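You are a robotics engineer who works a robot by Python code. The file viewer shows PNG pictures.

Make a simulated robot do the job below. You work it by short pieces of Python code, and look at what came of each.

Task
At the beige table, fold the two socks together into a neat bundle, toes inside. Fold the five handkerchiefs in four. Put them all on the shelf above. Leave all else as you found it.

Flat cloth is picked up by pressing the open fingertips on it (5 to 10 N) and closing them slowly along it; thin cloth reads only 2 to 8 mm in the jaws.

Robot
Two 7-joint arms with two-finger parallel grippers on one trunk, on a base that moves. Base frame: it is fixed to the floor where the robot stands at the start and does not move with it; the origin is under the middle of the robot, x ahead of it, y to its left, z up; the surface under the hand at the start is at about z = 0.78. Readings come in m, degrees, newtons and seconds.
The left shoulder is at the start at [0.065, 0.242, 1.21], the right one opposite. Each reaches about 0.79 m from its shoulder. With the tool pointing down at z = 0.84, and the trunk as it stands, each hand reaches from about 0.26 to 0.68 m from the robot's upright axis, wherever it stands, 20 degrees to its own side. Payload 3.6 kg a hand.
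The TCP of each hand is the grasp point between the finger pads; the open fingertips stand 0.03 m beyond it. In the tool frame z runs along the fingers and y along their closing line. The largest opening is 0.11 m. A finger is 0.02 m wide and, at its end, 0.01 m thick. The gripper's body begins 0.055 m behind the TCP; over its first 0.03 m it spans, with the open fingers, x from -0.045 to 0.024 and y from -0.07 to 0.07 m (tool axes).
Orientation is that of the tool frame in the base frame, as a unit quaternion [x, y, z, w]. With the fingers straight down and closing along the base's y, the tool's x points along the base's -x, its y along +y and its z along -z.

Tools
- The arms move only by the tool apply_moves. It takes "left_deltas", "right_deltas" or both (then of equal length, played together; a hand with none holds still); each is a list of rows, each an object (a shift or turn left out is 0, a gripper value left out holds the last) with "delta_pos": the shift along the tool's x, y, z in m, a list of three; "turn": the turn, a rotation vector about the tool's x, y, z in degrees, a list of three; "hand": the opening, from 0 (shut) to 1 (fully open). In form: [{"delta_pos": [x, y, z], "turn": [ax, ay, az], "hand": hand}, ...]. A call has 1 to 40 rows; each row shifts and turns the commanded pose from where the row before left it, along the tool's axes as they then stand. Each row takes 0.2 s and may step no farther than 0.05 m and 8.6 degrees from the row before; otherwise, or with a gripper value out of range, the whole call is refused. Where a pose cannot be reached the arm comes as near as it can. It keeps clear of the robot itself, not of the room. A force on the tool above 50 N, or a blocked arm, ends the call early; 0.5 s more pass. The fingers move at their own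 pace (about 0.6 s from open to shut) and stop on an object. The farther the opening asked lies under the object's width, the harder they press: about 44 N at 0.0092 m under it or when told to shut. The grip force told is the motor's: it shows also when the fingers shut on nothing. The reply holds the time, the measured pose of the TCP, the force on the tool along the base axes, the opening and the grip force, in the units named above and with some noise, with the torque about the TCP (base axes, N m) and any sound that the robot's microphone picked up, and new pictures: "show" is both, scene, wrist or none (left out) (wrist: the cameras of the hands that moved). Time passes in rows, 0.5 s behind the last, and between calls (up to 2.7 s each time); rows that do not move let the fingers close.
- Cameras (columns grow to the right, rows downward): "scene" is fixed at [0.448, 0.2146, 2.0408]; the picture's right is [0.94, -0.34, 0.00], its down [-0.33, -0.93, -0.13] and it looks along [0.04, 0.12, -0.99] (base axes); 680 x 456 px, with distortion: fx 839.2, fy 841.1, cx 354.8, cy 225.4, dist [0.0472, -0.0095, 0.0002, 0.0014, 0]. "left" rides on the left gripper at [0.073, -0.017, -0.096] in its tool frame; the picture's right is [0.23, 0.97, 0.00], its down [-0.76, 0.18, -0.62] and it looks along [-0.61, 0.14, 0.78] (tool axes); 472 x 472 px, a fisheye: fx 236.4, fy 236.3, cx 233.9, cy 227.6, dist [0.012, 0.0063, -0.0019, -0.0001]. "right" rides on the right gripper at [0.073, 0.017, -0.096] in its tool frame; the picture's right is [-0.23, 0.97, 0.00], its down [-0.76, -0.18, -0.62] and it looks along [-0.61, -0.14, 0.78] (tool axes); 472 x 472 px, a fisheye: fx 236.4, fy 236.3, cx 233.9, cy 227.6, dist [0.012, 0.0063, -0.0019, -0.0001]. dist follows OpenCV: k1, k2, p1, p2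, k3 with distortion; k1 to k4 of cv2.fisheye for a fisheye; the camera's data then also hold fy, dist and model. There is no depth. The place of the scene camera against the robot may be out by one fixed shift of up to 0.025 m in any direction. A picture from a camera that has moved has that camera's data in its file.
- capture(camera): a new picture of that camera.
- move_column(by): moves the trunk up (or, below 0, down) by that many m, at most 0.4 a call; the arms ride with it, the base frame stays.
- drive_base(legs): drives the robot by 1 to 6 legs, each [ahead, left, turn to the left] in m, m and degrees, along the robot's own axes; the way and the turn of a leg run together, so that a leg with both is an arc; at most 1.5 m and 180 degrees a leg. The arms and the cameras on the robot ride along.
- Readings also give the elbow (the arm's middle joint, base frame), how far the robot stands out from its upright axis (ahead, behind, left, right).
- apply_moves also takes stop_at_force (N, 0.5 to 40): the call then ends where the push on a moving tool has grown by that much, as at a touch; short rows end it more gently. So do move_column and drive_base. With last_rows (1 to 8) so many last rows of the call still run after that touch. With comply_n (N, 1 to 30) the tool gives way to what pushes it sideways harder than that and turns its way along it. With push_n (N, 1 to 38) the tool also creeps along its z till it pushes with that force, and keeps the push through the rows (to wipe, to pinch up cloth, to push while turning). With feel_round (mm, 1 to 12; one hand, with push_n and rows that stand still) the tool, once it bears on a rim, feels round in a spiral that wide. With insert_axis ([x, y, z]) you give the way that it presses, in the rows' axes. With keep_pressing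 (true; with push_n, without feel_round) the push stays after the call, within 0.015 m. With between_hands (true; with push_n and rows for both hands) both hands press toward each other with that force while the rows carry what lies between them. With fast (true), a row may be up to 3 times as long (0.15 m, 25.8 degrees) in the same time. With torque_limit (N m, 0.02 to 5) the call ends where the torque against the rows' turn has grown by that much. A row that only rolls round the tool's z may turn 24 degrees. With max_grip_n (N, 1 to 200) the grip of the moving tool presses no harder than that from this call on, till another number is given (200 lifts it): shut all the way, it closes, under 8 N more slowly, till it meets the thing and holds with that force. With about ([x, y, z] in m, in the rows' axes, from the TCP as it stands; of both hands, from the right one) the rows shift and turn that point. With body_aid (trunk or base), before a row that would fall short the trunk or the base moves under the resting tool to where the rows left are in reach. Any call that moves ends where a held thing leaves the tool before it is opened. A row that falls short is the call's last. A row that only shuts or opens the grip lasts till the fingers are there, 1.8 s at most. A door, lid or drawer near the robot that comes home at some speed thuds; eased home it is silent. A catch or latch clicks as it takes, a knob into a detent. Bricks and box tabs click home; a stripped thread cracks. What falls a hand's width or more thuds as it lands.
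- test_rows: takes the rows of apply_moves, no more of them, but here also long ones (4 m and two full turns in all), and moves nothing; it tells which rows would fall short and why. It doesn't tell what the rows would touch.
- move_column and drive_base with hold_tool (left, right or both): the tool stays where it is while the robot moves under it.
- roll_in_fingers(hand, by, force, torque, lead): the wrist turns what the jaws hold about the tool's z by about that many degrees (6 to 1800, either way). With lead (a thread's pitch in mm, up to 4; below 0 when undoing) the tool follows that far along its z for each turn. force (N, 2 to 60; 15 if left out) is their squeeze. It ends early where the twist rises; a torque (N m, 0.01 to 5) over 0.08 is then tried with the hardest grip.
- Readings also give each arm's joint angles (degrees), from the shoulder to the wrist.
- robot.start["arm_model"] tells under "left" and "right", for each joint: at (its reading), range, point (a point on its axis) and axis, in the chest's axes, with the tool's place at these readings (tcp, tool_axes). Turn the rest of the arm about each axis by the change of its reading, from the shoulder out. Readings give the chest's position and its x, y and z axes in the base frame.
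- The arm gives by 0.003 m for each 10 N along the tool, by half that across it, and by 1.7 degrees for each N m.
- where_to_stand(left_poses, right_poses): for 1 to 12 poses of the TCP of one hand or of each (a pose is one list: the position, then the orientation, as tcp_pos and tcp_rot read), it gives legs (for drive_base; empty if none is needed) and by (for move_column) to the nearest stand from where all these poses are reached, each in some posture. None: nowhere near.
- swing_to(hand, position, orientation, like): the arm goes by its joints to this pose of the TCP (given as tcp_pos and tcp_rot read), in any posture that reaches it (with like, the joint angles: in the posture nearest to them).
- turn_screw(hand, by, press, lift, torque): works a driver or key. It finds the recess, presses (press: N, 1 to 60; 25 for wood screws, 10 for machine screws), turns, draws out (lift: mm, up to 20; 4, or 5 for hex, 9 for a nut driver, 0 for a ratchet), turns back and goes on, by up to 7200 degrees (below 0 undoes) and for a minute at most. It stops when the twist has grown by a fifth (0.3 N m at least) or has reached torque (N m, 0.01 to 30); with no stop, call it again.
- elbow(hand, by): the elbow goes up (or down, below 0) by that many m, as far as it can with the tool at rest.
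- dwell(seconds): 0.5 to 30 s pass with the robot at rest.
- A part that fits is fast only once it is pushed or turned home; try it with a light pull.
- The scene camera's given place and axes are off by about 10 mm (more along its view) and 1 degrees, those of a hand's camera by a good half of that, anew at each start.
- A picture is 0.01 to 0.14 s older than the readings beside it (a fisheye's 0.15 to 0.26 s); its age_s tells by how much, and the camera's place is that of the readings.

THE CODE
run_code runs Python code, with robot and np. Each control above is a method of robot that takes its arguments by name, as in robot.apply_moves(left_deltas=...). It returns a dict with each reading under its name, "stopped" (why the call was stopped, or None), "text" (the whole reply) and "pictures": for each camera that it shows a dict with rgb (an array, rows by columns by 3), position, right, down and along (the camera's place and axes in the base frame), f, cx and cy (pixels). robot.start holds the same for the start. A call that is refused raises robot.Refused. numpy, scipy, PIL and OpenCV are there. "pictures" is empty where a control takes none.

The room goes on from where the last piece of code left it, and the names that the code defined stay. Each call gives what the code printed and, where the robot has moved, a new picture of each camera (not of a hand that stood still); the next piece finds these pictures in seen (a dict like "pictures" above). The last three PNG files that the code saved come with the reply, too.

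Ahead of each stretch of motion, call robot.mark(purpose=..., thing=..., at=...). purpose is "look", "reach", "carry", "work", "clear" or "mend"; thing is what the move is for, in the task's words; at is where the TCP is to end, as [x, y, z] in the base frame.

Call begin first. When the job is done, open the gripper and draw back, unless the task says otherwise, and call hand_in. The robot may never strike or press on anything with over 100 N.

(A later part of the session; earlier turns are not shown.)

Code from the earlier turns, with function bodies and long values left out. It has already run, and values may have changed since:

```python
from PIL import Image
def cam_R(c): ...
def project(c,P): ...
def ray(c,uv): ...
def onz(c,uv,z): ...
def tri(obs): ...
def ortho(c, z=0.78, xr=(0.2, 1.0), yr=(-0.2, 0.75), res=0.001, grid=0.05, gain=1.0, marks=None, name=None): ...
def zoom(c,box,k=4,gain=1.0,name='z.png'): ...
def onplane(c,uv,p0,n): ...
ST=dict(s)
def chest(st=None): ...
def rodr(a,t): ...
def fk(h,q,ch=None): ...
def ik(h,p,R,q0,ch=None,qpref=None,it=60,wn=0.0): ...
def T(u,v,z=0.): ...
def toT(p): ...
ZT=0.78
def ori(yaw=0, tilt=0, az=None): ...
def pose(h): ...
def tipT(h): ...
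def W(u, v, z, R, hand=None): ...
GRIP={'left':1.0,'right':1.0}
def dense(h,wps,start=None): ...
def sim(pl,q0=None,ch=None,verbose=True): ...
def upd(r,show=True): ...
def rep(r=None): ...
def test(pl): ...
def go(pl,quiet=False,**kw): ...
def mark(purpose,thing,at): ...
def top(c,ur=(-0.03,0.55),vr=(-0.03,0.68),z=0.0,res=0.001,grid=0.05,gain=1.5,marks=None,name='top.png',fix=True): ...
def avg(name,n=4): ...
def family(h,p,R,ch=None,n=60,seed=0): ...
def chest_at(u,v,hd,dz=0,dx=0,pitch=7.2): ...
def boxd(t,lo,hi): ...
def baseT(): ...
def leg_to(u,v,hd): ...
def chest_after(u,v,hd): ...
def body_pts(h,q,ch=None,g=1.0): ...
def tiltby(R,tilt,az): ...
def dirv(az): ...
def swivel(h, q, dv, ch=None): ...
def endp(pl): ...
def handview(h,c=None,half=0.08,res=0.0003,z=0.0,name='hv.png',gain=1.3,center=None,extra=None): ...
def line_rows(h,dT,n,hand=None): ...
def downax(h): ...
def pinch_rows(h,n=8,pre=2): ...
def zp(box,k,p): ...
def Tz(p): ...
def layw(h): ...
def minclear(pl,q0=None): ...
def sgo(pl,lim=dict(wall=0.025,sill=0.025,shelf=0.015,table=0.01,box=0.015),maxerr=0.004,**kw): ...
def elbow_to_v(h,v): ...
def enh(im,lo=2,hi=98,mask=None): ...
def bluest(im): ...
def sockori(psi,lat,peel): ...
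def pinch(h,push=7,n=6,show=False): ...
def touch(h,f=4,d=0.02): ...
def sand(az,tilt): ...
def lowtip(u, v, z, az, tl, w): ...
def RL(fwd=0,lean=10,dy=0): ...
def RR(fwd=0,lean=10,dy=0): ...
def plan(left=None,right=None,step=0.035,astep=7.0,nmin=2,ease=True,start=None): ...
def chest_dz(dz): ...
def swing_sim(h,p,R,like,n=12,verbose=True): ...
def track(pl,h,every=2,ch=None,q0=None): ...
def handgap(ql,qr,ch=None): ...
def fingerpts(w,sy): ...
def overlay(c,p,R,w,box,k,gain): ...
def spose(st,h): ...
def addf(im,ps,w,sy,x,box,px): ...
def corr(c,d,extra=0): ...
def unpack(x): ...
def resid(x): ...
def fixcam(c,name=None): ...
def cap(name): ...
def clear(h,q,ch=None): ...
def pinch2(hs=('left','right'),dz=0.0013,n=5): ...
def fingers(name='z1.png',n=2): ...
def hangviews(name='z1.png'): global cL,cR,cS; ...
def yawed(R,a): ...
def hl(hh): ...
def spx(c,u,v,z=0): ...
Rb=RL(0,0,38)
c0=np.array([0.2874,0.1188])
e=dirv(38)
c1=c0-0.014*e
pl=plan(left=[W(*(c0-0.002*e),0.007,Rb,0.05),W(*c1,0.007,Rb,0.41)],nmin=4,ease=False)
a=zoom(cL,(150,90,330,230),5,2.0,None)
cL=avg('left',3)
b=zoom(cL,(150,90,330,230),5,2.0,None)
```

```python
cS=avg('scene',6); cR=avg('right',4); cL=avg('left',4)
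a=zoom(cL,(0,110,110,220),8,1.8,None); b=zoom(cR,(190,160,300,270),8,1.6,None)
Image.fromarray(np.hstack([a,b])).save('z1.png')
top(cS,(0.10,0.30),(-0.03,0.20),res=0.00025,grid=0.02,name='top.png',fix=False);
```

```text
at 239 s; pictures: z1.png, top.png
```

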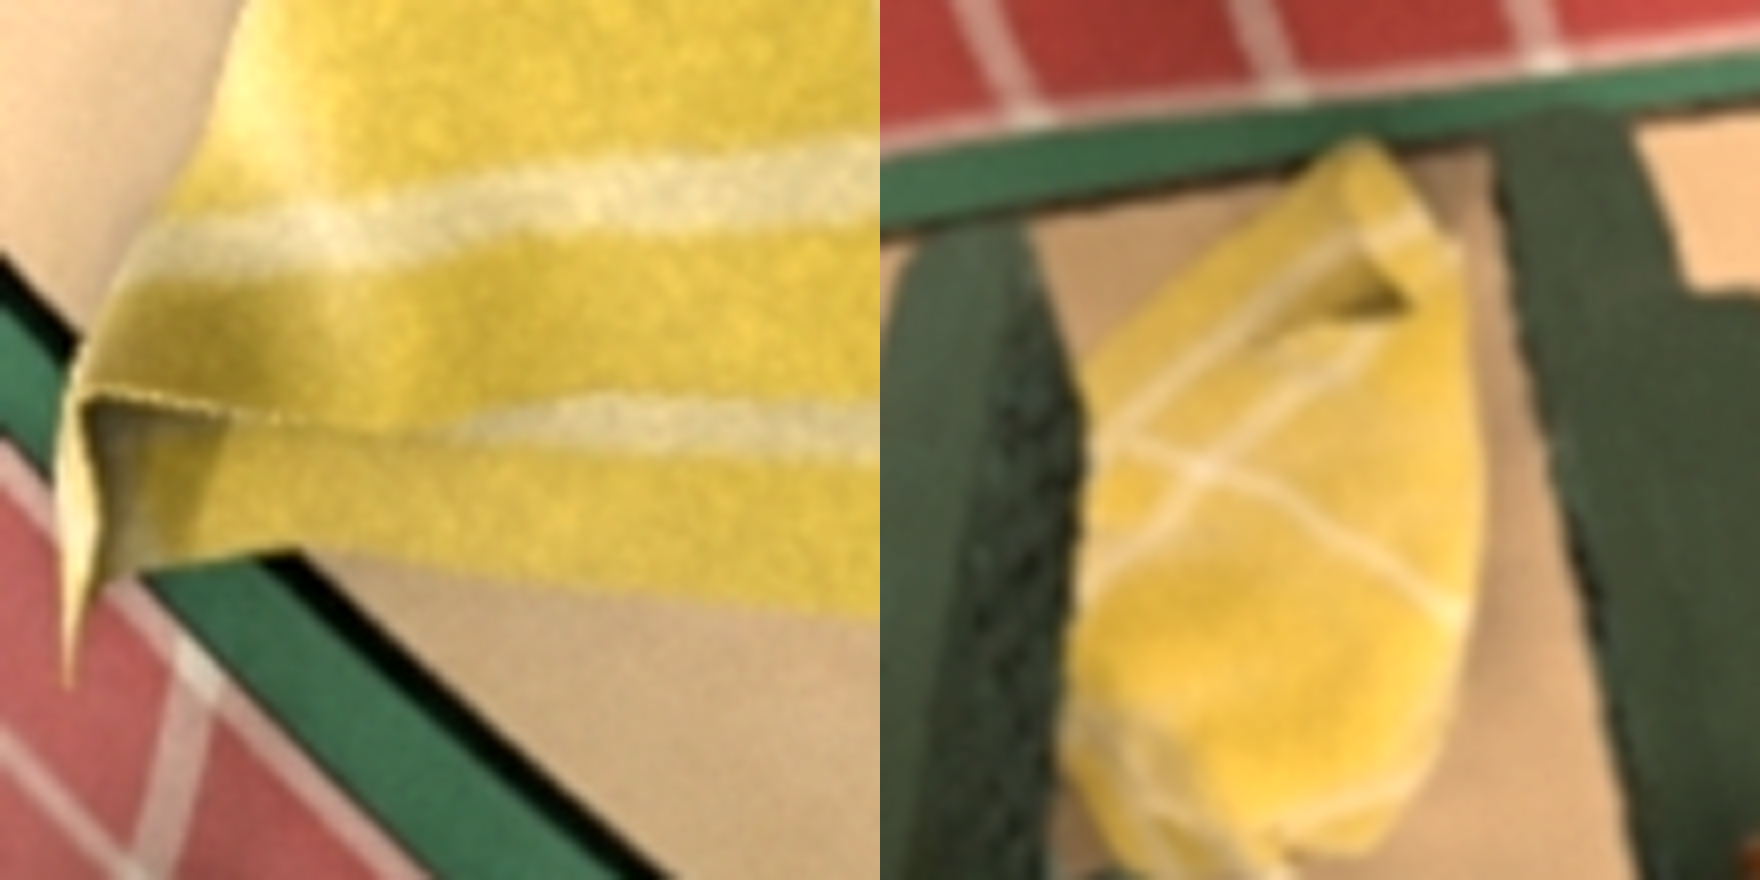

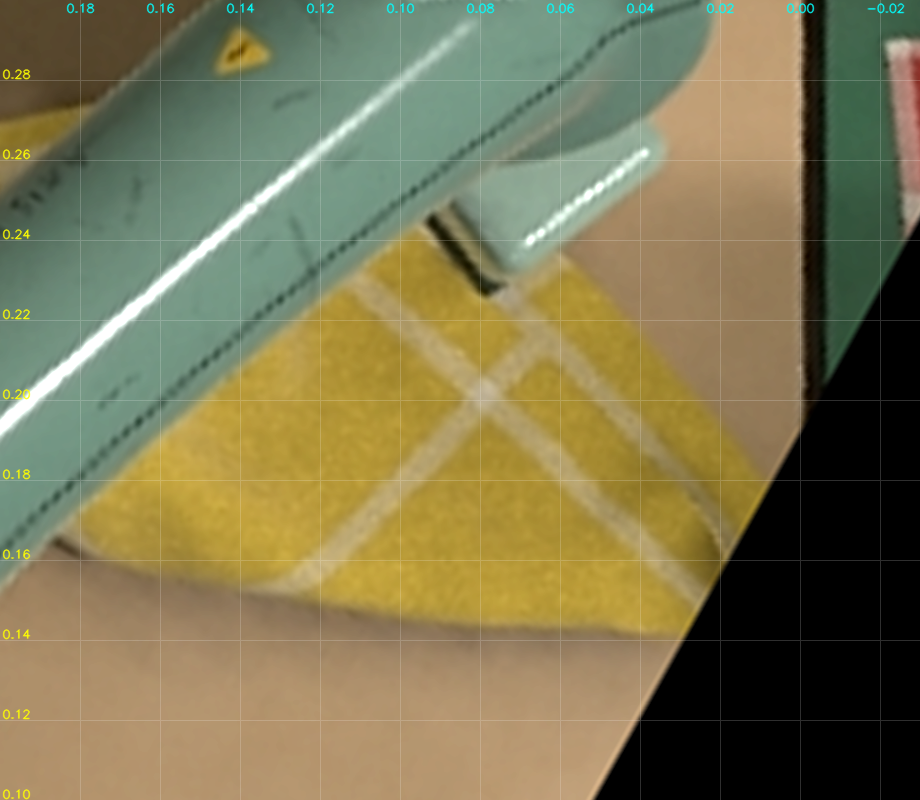

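```python
bl=(0,110,110,220); br=(190,160,300,270)
for nm,a,b in [('tip',(68,690),(582,240)),('tip2',(68,690),(485,135)),('kink',(85,398),(530,310)),('lowbend',(100,580),(485,135)),('mid',(975,330),(320,470))]:
    p,res=tri([(cL,zp(bl,8,a)),(cR,zp(br,8,b))]); print(nm,Tz(p).round(4),np.round(res,4))
print(Tz(cL['position']),Tz(cR['position']))
zoom(cR,(225,168,280,215),18,1.5,'z1.png');
```

```text
tip [ 0.1496 -0.0133  0.0241] [0.0118 0.0118]
tip2 [ 0.1537 -0.0266  0.0145] [0.0029 0.0029]
kink [0.1504 0.0146 0.0188] [0.0008 0.0008]
lowbend [ 0.1522 -0.0184  0.0076] [0.0006 0.0006]
mid [0.207  0.0748 0.0049] [0.0065 0.0065]
[0.22350567 0.15222831 0.13028912] [ 0.13083749 -0.24258728  0.22186861]
at 239 s; pictures: z1.png
```

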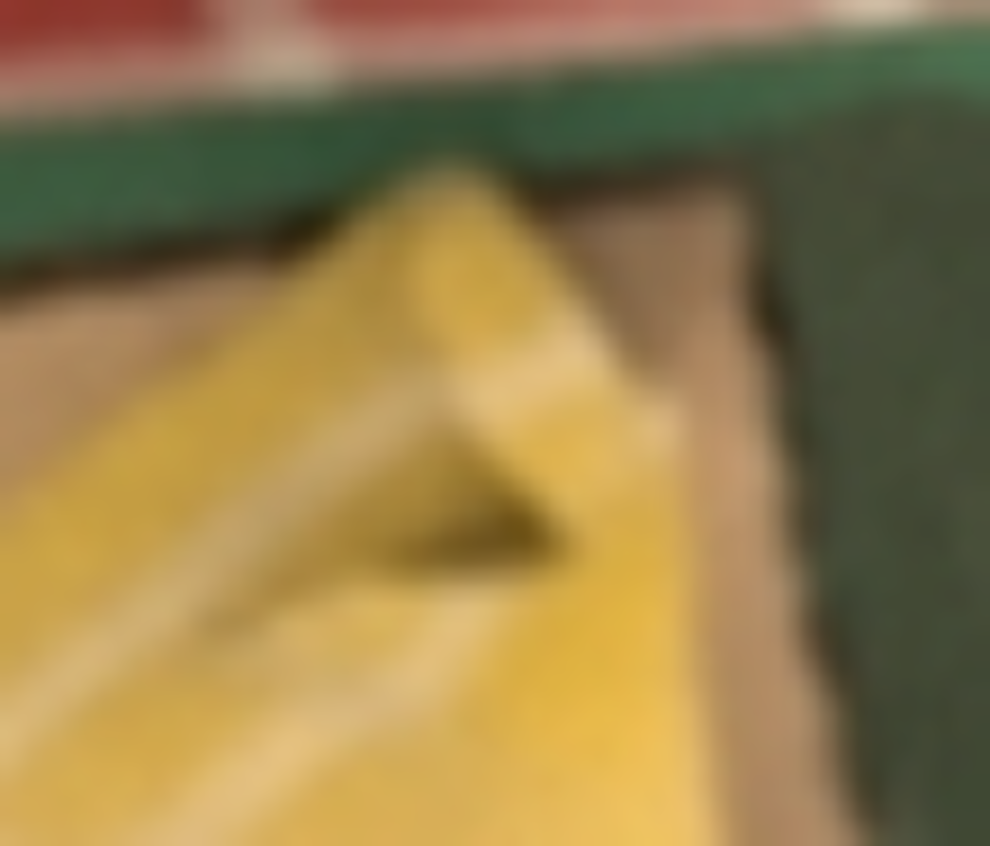

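```python
b2=(225,168,280,215)
for nm,a,b in [('tip',(68,690),(415,250)),('kink',(85,398),(570,530)),('stripe',(98,540),(450,390)),('low',(100,580),(455,165))]:
    p,res=tri([(cL,zp(bl,8,a)),(cR,zp(b2,18,b))]); print(nm,Tz(p).round(4),np.round(res,4))
for dy in (0,-20,20):
  for lean in (10,20,30):
    Rh=RR(0,lean,dy)
    pl=plan(right=[W(0.155,-0.06,0.09,Rh,0.35),W(0.155,-0.012,0.004,Rh,0.35)])
    q=sim(pl,verbose=False)['right']; print(dy,lean,q.round(0),minclear(pl),handgap(np.array(ST['left_joint angles']),q))
```

```text
tip [ 0.1569 -0.0213  0.0179] [0.0017 0.0017]
kink [0.1496 0.0132 0.0177] [0.0009 0.0009]
stripe [ 0.1557 -0.0026  0.0158] [0.0002 0.0002]
low [ 0.1525 -0.0181  0.0078] [0.0004 0.0004]
0 10 [  47.   32.  -63.  105.   87. -105.    4.] ({'wall': (0.634, 'body', 'right'), 'sill': (0.583, 'body', 'right'), 'shelf': (0.204, 'fore', 'right'), 'box': (0.092, 'body', 'right'), 'table': (0.083, 'body', 'right')}, np.float64(3.76244259124357e-05)) (0.018, 'body', 'body')
0 20 [ 41.  35. -57. 106.  87. -94.  -8.] ({'wall': (0.652, 'body', 'right'), 'sill': (0.6, 'body', 'right'), 'shelf': (0.224, 'fore', 'right'), 'box': (0.09, 'body', 'right'), 'table': (0.077, 'body', 'right')}, np.float64(7.634931245350717e-06)) (0.034, 'body', 'body')
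0 30 [ 36.  38. -51. 104.  90. -84. -21.] ({'wall': (0.657, 'finger', 'right'), 'sill': (0.618, 'body', 'right'), 'shelf': (0.243, 'body', 'right'), 'box': (0.086, 'body', 'right'), 'table': (0.056, 'cam', 'right')}, np.float64(7.923469563342672e-06)) (0.051, 'body', 'body')
-20 10 [  47.   33.  -65.  108.   82. -103.   25.] ({'wall': (0.613, 'body', 'right'), 'sill': (0.565, 'body', 'right'), 'shelf': (0.214, 'fore', 'right'), 'box': (0.096, 'body', 'right'), 'table': (0.083, 'body', 'right')}, np.float64(2.3769989615629537e-05)) (0.038, 'body', 'body')
-20 20 [ 39.  37. -58. 111.  77. -90.  15.] ({'wall': (0.63, 'body', 'right'), 'sill': (0.58, 'body', 'right'), 'shelf': (0.243, 'body', 'right'), 'box': (0.101, 'body', 'right'), 'table': (0.077, 'body', 'right')}, np.float64(7.107886754432521e-06)) (0.056, 'body', 'body')
-20 30 [ 32.  40. -52. 112.  74. -77.   3.] ({'wall': (0.647, 'body', 'right'), 'sill': (0.595, 'body', 'right'), 'shelf': (0.249, 'body', 'right'), 'box': (0.105, 'body', 'right'), 'table': (0.056, 'cam', 'right')}, np.float64(8.809296347921854e-06)) (0.074, 'body', 'body')
20 10 [  47.   30.  -62.  102.   91. -109.  -16.] ({'wall': (0.613, 'body', 'right'), 'sill': (0.599, 'body', 'right'), 'shelf': (0.192, 'fore', 'right'), 'box': (0.088, 'body', 'right'), 'table': (0.083, 'body', 'right')}, np.float64(9.605650489051194e-06)) (0.009, 'body', 'body')
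20 20 [  44.   32.  -56.   99.   96. -101.  -27.] ({'wall': (0.63, 'body', 'right'), 'sill': (0.617, 'body', 'right'), 'shelf': (0.203, 'fore', 'right'), 'box': (0.08, 'body', 'right'), 'table': (0.077, 'body', 'right')}, np.float64(6.564459542485726e-06)) (0.016, 'body', 'body')
20 30 [ 41.  34. -52.  95. 102. -96. -38.] ({'wall': (0.647, 'body', 'right'), 'sill': (0.635, 'body', 'right'), 'shelf': (0.221, 'fore', 'right'), 'box': (0.071, 'body', 'right'), 'table': (0.056, 'cam', 'right')}, np.float64(8.077084719446394e-06)) (0.028, 'body', 'body')
at 239 s; pictures: none, as the robot has not moved
```

```python
print('red edge',[Tz(onz(cR,zp(br,8,p),ZT+0.002)).round(3) for p in [(140,125),(400,100),(680,70)]])
Rh=RR(0,14,-6)
mark('reach','yellow handkerchief',W(0.150,-0.009,0.006,Rh)[0])
pl=plan(right=[W(0.150,-0.05,0.075,RR(1,16,-4),0.34),W(0.1505,-0.014,0.030,Rh,0.36)])
q=sim(pl)['right']; print(handgap(np.array(ST['left_joint angles']),q)); sgo(pl)
cR=avg('right',4); zoom(cR,(170,80,320,230),7,1.6,'z1.png');
```

```text
red edge [array([ 0.207, -0.028,  0.002]), array([ 0.164, -0.024,  0.002]), array([ 0.119, -0.021,  0.002])]
right n 6 err 0.0000 q [  47.   36.  -61.  111.   88. -103.   10.] elbowT [-0.011 -0.31   1.001] {'wall': (0.637, 'body'), 'sill': (0.581, 'body'), 'shelf': (0.226, 'fore'), 'box': (0.112, 'body'), 'table': (0.107, 'body')}
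(0.034, 'body', 'body')
  | right joints allow a turn about the tool's z of: [160.0, -180.0]
  | stops so far: 1
left tip [0.2765 0.1086 0.002 ] w 0.0021 F [-1.5, -0.7, 7.3] elbowT [0.072 0.311 1.029] q [62, 1, -64, 57, 82, -108, 31]
right tip [ 0.1501 -0.0137  0.0298] w 0.0394 F [0.2, -0.6, 0.1] elbowT [-0.009 -0.311  1.004] q [48, 36, -62, 111, 88, -102, 10]
at 240 s; pictures: scene, right, z1.png
```

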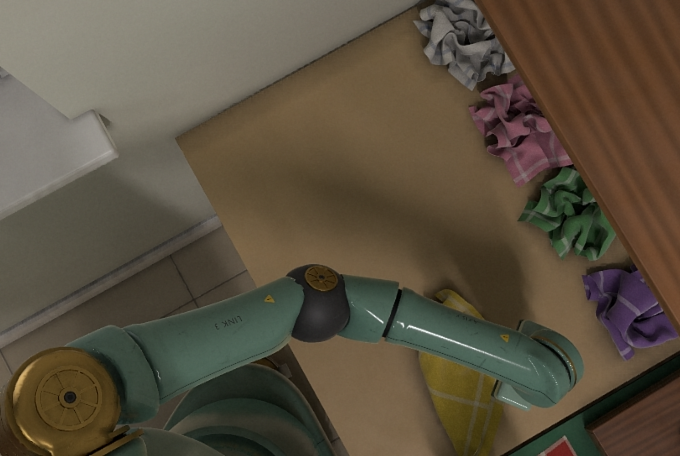

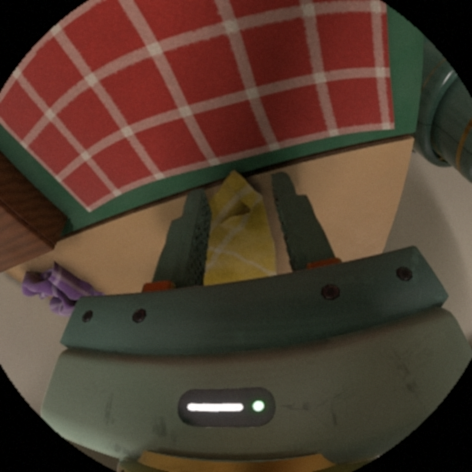

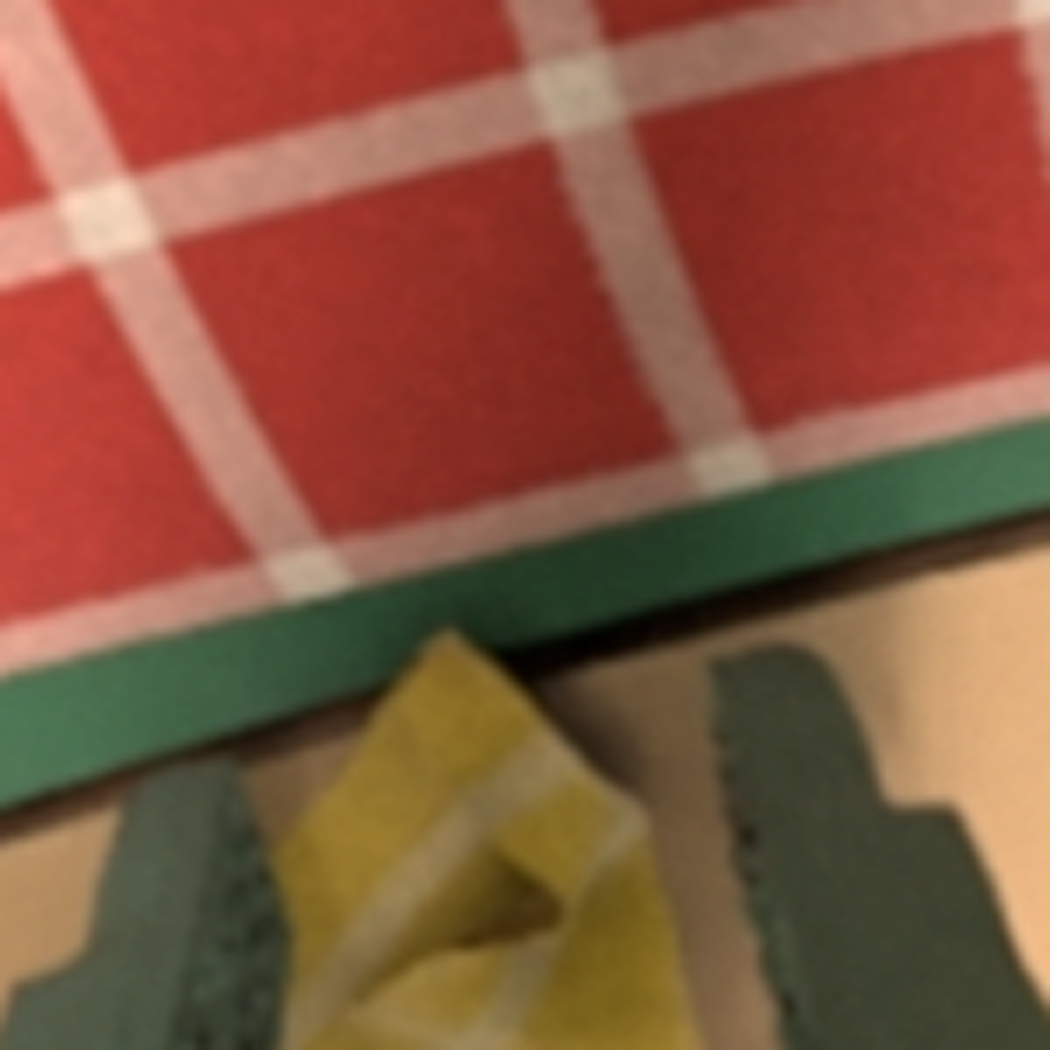

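```python
pl=plan(right=[W(0.151,-0.008,0.0058,Rh,0.34)],step=0.015); sgo(pl,quiet=True)
r=robot.apply_moves(right_deltas=[{'hand':0.0}]); upd(r); GRIP['right']=0.0
cR=avg('right',3); cL=avg('left',3)
Image.fromarray(np.hstack([zoom(cR,(170,100,320,250),6,1.6,None),zoom(cL,(0,80,150,230),6,1.8,None)])).save('z1.png')
```

```text
| right joints allow a turn about the tool's z of: [160.0, -180.0]
  | stops so far: 1
left tip [0.2764 0.1086 0.002 ] w 0.0021 F [-1.1, -0.8, 7.5] elbowT [0.072 0.311 1.029] q [62, 1, -64, 57, 82, -107, 31]
right tip [ 0.1511 -0.0082  0.0061] w 0.0016 F [0.3, 0.1, 0.7] elbowT [-0.016 -0.301  0.991] q [45, 34, -62, 107, 85, -100, 6]
at 242 s; pictures: scene, right, z1.png
```

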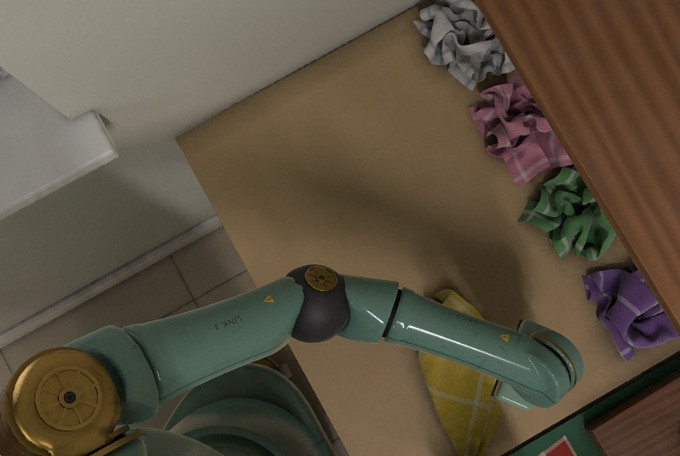

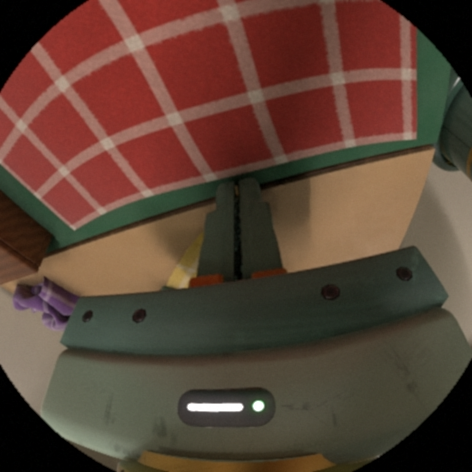

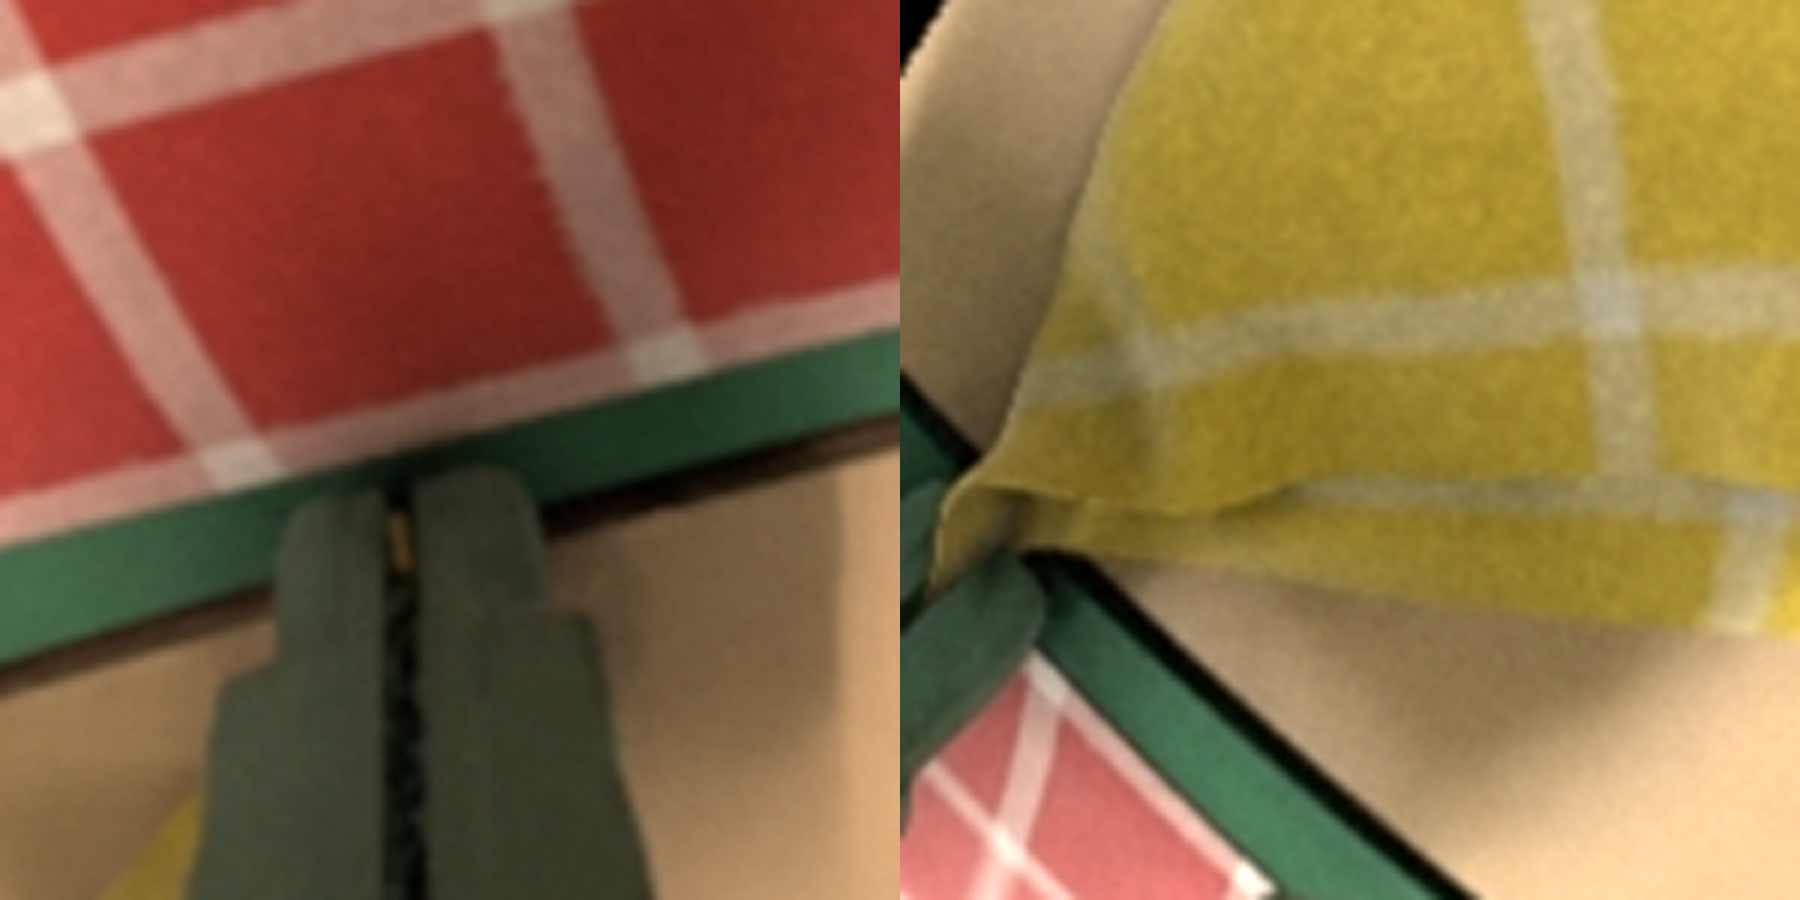

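```python
def pairW(cu,cv,z,az,d,Rl,Rr,gl=None,gr=None,dz=0):
    c=np.array([cu,cv]); e=dirv(az)*d/2
    return W(*(c+e),z+dz/2,Rl,gl),W(*(c-e),z-dz/2,Rr,gr)
def pairplan(ws,**kw): return plan(left=[w[0] for w in ws],right=[w[1] for w in ws],**kw)
def mingap(pl,q0=None):
    ql=np.array((q0 or {}).get('left',ST['left_joint angles']),float); qr=np.array((q0 or {}).get('right',ST['right_joint angles']),float); g=(9,)
    n=max(len(d['p']) for d in pl.values())
    for i in range(n):
        if 'left' in pl: ql=ik('left',pl['left']['p'][i],pl['left']['R'][i],ql)[0]
        if 'right' in pl: qr=ik('right',pl['right']['p'][i],pl['right']['R'][i],qr)[0]
        g=min(g,handgap(ql,qr))
    return g
ws=[pairW(0.220,0.060,0.05,48,0.170,ori(-47,5,-47),RR(5,14,-2)),
    pairW(0.255,0.105,0.15,70,0.170,ori(-22,15,-22),RR(15,14,10)),
    pairW(0.31,0.145,0.26,90,0.170,ori(0,28,0),RR(28,14,15))]
pl=pairplan(ws,step=0.03); sim(pl); print(mingap(pl))
d=np.linalg.norm((pl['left']['p']+0.03*pl['left']['R'][:,:,2])-(pl['right']['p']+0.03*pl['right']['R'][:,:,2]),axis=1); print(d.round(3))
track(pl,'left'); track(pl,'right')
```

```text
left n 12 err 0.0001 q [  77.   29.  -58.  105.   97. -129.  106.] elbowT [0.083 0.464 1.117] {'wall': (0.116, 'upper'), 'sill': (0.108, 'upper'), 'shelf': (0.071, 'body'), 'box': (0.092, 'body'), 'table': (0.084, 'body')}
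right n 12 err 0.0002 q [  74.   20.  -53.   98.   93. -110.  -12.] elbowT [ 0.09  -0.235  1.096] {'wall': (0.568, 'body'), 'sill': (0.573, 'body'), 'shelf': (0.033, 'body'), 'box': (0.099, 'body'), 'table': (0.082, 'body')}
(0.03, 'body', 'body')
[0.171 0.171 0.17  0.169 0.169 0.169 0.17  0.17  0.17  0.171 0.171 0.17
 0.17 ]
0 [  62.    0.  -64.   57.   82. -107.   31.] [0.071 0.31  1.03 ] 0.2 0.252 0.0
2 [  62.    6.  -62.   69.   85. -112.   39.] [0.072 0.343 1.03 ] 0.176 0.237 0.0
4 [  63.   14.  -60.   84.   89. -117.   56.] [0.072 0.387 1.038] 0.145 0.193 0.0
6 [  65.   22.  -58.   94.   93. -120.   74.] [0.071 0.426 1.054] 0.121 0.154 0.0
8 [  69.   26.  -57.  101.   95. -123.   87.] [0.073 0.449 1.076] 0.108 0.131 0.0
10 [  74.   29.  -57.  104.   97. -126.   99.] [0.078 0.462 1.101] 0.112 0.118 0.0
12 [  77.   29.  -58.  105.   97. -129.  106.] [0.083 0.464 1.117] 0.12 0.116 0.0001
0 [  45.   34.  -62.  107.   85. -100.    6.] [-0.016 -0.301  0.991] 0.579 0.631 0.0
2 [  48.   34.  -62.  112.   86. -103.    8.] [-0.007 -0.304  1.001] 0.575 0.63 0.0
4 [  54.   33.  -61.  113.   90. -107.    6.] [ 0.017 -0.298  1.021] 0.573 0.621 0.0
6 [  61.   30.  -59.  110.   94. -110.    1.] [ 0.043 -0.283  1.043] 0.575 0.602 0.0
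8 [  66.   27.  -57.  107.   96. -111.   -3.] [ 0.064 -0.267  1.064] 0.576 0.588 0.0
10 [  71.   23.  -54.  101.   95. -111.   -9.] [ 0.081 -0.248  1.084] 0.58 0.575 0.0
12 [  74.   20.  -53.   98.   93. -110.  -12.] [ 0.09  -0.235  1.096] 0.583 0.568 0.0002
at 242 s; pictures: none, as the robot has not moved
```

```python
ws[2]=pairW(0.30,0.145,0.255,90,0.170,ori(0,30,0),RR(32,14,15))
pl=pairplan(ws,step=0.03)
mark('work','yellow handkerchief',ws[2][0][0])
sgo(pl)
for _ in range(4): cap('scene')
cR=avg('right',2); cL=avg('left',2); cS=avg('scene',2)
Image.fromarray(np.hstack([zoom(cR,(60,0,420,300),2.6,1.6,None),zoom(cL,(60,0,420,300),2.6,1.8,None)])).save('z1.png')
zoom(cS,(380,220,680,456),4,1.3,'z2.png');
```

```text
| left joints allow a turn about the tool's z of: [280.0, -60.0]
  | right joints allow a turn about the tool's z of: [180.0, -160.0]
  | stops so far: 1
left tip [0.2987 0.2306 0.252 ] w 0.0021 F [-0.4, -0.1, 0.1] elbowT [0.078 0.473 1.11 ] q [76, 31, -59, 110, 94, -128, 109]
right tip [0.3002 0.0602 0.2552] w 0.0016 F [-0.3, 0.9, 0.4] elbowT [ 0.082 -0.246  1.082] q [71, 22, -52, 104, 88, -107, -11]
at 245 s; pictures: scene, right, left, z1.png, z2.png
```

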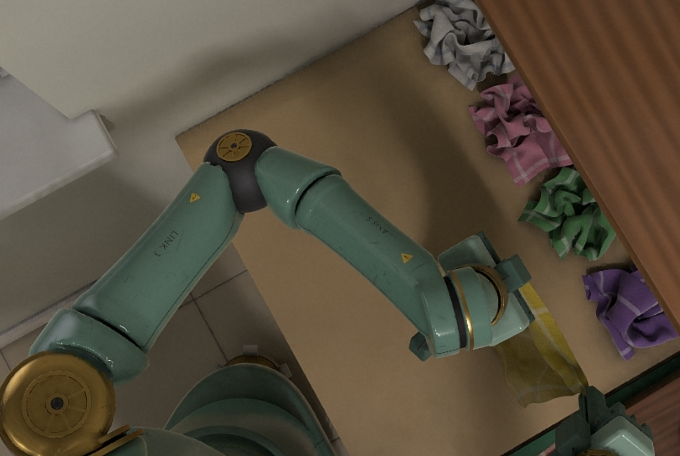

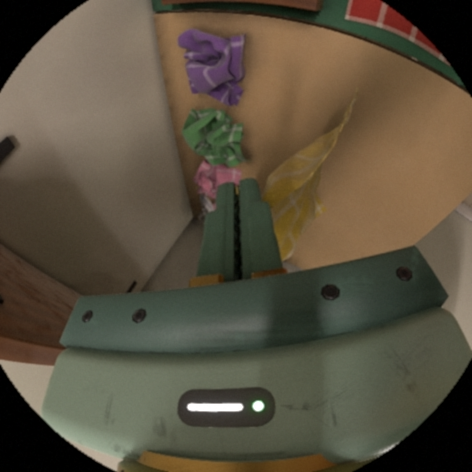

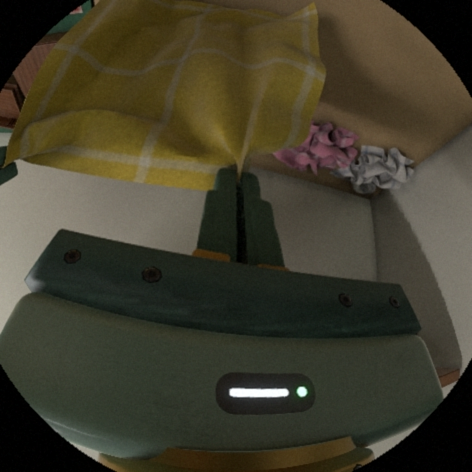

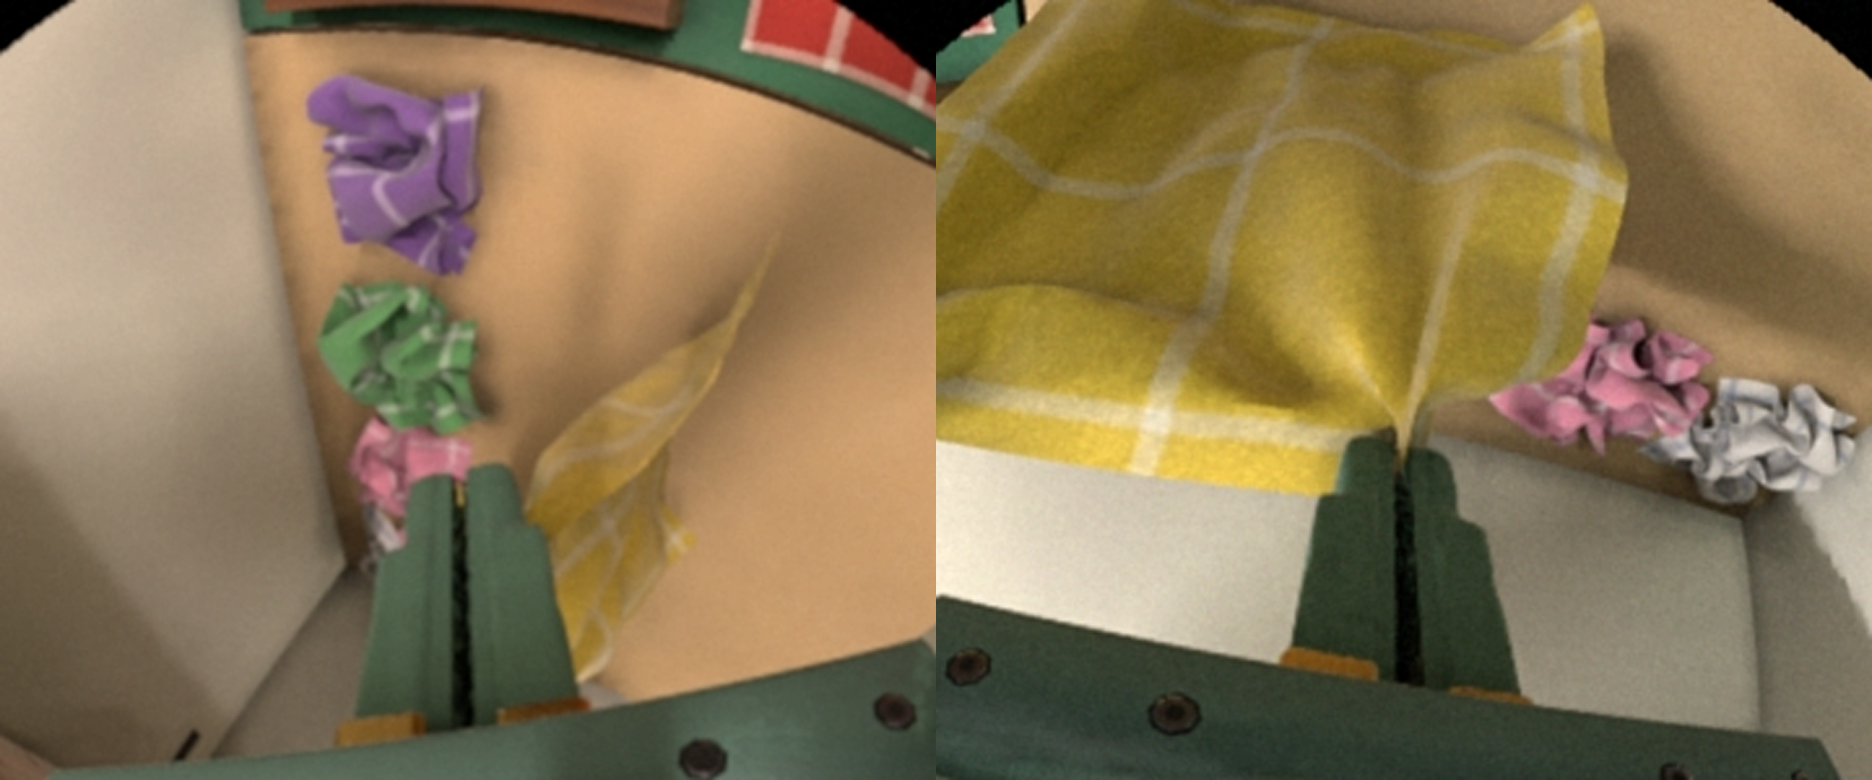

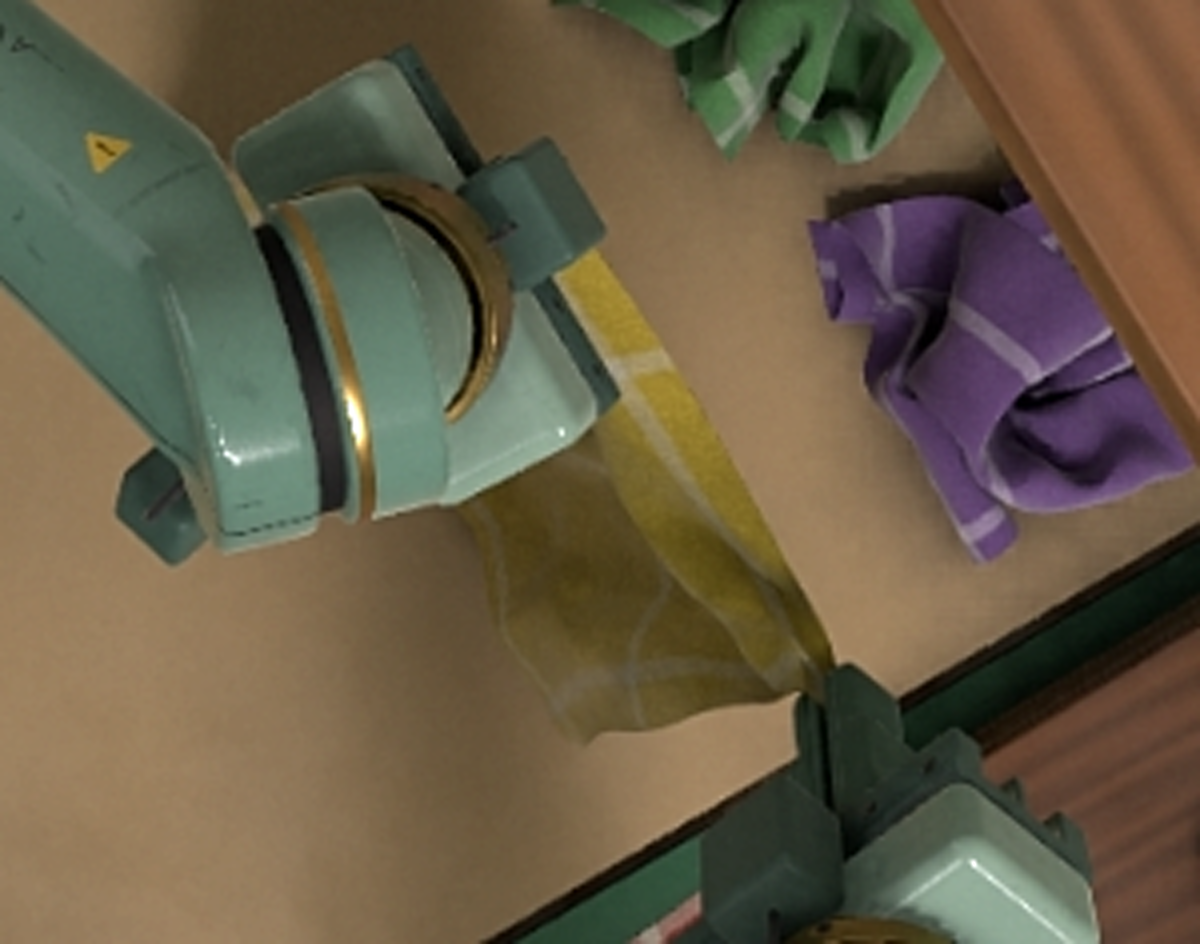

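```python
p,res=tri([(cR,zp((60,0),2.6,(780,228))),(cS,zp((380,220),4,(585,742)))]); print('A',Tz(p).round(4),np.round(res,4))
p,res=tri([(cR,zp((60,0),2.6,(695,545))),(cL,zp((60,0),2.6,(1587-936,3)))]); print('Bo',Tz(p).round(4),np.round(res,4))
ws=[pairW(0.265,0.145,0.225,90,0.170,ori(0,26,0),RR(27,14,14)),
    pairW(0.17,0.145,0.145,90,0.170,ori(0,15,0),RR(15,14,12)),
    pairW(0.065,0.145,0.075,90,0.170,ori(0,4,0),RR(4,14,10))]
pl=pairplan(ws,step=0.02); sim(pl); print(mingap(pl)); track(pl,'left'); print(test(pl))
```

```text
A [0.253  0.0486 0.0485] [0.0039 0.0039]
Bo [0.2222 0.2667 0.0581] [0.0015 0.0015]
left n 17 err 0.0001 q [  55.   40.  -75.  134.   98. -126.  130.] elbowT [0.007 0.513 1.034] {'wall': (0.067, 'upper'), 'sill': (0.01, 'upper'), 'shelf': (0.088, 'body'), 'box': (0.289, 'finger'), 'table': (0.156, 'body')}
right n 17 err 0.0002 q [  52.   28.  -72.  127.   90. -113.   22.] elbowT [ 0.016 -0.273  1.001] {'wall': (0.56, 'body'), 'sill': (0.508, 'body'), 'shelf': (0.05, 'body'), 'box': (0.178, 'finger'), 'table': (0.147, 'body')}
(0.063, 'body', 'body')
0 [  76.   31.  -59.  110.   94. -128.  109.] [0.077 0.472 1.11 ] 0.108 0.108 0.0
2 [  75.   32.  -60.  112.   96. -129.  111.] [0.073 0.478 1.106] 0.101 0.102 0.0
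4 [  73.   34.  -62.  116.   99. -129.  115.] [0.066 0.486 1.099] 0.088 0.094 0.0
6 [  71.   35.  -64.  120.  101. -129.  118.] [0.058 0.493 1.09 ] 0.075 0.087 0.0
8 [  68.   37.  -66.  123.  101. -129.  121.] [0.049 0.498 1.08 ] 0.061 0.082 0.0
10 [  65.   38.  -68.  126.  101. -128.  124.] [0.04  0.503 1.069] 0.047 0.077 0.0
12 [  62.   39.  -70.  129.  101. -128.  126.] [0.03  0.507 1.058] 0.035 0.073 0.0
14 [  59.   39.  -72.  131.  100. -127.  128.] [0.02  0.511 1.047] 0.022 0.069 0.0
16 [  56.   40.  -74.  133.   98. -126.  130.] [0.009 0.513 1.036] 0.012 0.067 0.0
test: every row is in reach
None
at 246 s; pictures: scene
```

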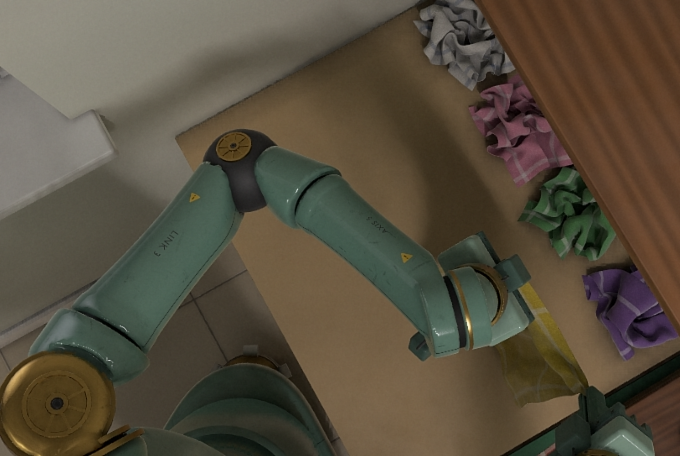

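```python
ws=[pairW(0.245,0.145,0.235,90,0.170,ori(0,24,0),RR(25,14,14)),
    pairW(0.228,0.145,0.205,90,0.170,ori(0,21,0),RR(22,14,12)),
    pairW(0.27,0.145,0.15,90,0.170,ori(0,22,0),RR(22,14,10)),
    pairW(0.34,0.145,0.080,90,0.170,ori(0,25,0),RR(25,14,8))]
pl=pairplan(ws,step=0.018); sim(pl); print(mingap(pl))
mark('work','yellow handkerchief',ws[-1][0][0])
sgo(pl)
for _ in range(3): cap('scene')
cR=avg('right',2); cL=avg('left',2); cS=avg('scene',2)
Image.fromarray(np.hstack([zoom(cR,(112,0,472,300),2.6,1.6,None),zoom(cL,(0,0,360,300),2.6,1.8,None)])).save('z1.png')
top(cS,(0.10,0.40),(-0.03,0.33),res=0.0004,grid=0.02,name='top.png',fix=False);
```

```text
left n 17 err 0.0002 q [  59.   24.  -59.   89.   66. -101.   82.] elbowT [0.051 0.441 1.029] {'wall': (0.088, 'upper'), 'sill': (0.072, 'upper'), 'shelf': (0.088, 'body'), 'box': (0.206, 'body'), 'table': (0.144, 'cam')}
right n 17 err 0.0002 q [ 58.  16. -57.  81.  68. -87. -26.] elbowT [ 0.056 -0.21   1.018] {'wall': (0.565, 'body'), 'sill': (0.545, 'body'), 'shelf': (0.05, 'body'), 'box': (0.074, 'finger'), 'table': (0.122, 'body')}
(0.068, 'body', 'body')
  | left joints allow a turn about the tool's z of: [260.0, -130.0]
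  | right joints allow a turn about the tool's z of: [220.0, -150.0]
  | stops so far: 1
left tip [0.3403 0.2303 0.0797] w 0.0021 F [-0.5, -0.2, 0.3] elbowT [0.052 0.444 1.033] q [60, 25, -61, 89, 67, -100, 82]
right tip [0.3391 0.0597 0.0795] w 0.0016 F [0.2, 0.7, 0.3] elbowT [ 0.058 -0.212  1.02 ] q [59, 16, -57, 82, 69, -86, -25]
at 251 s; pictures: scene, right, left, z1.png, top.png
```

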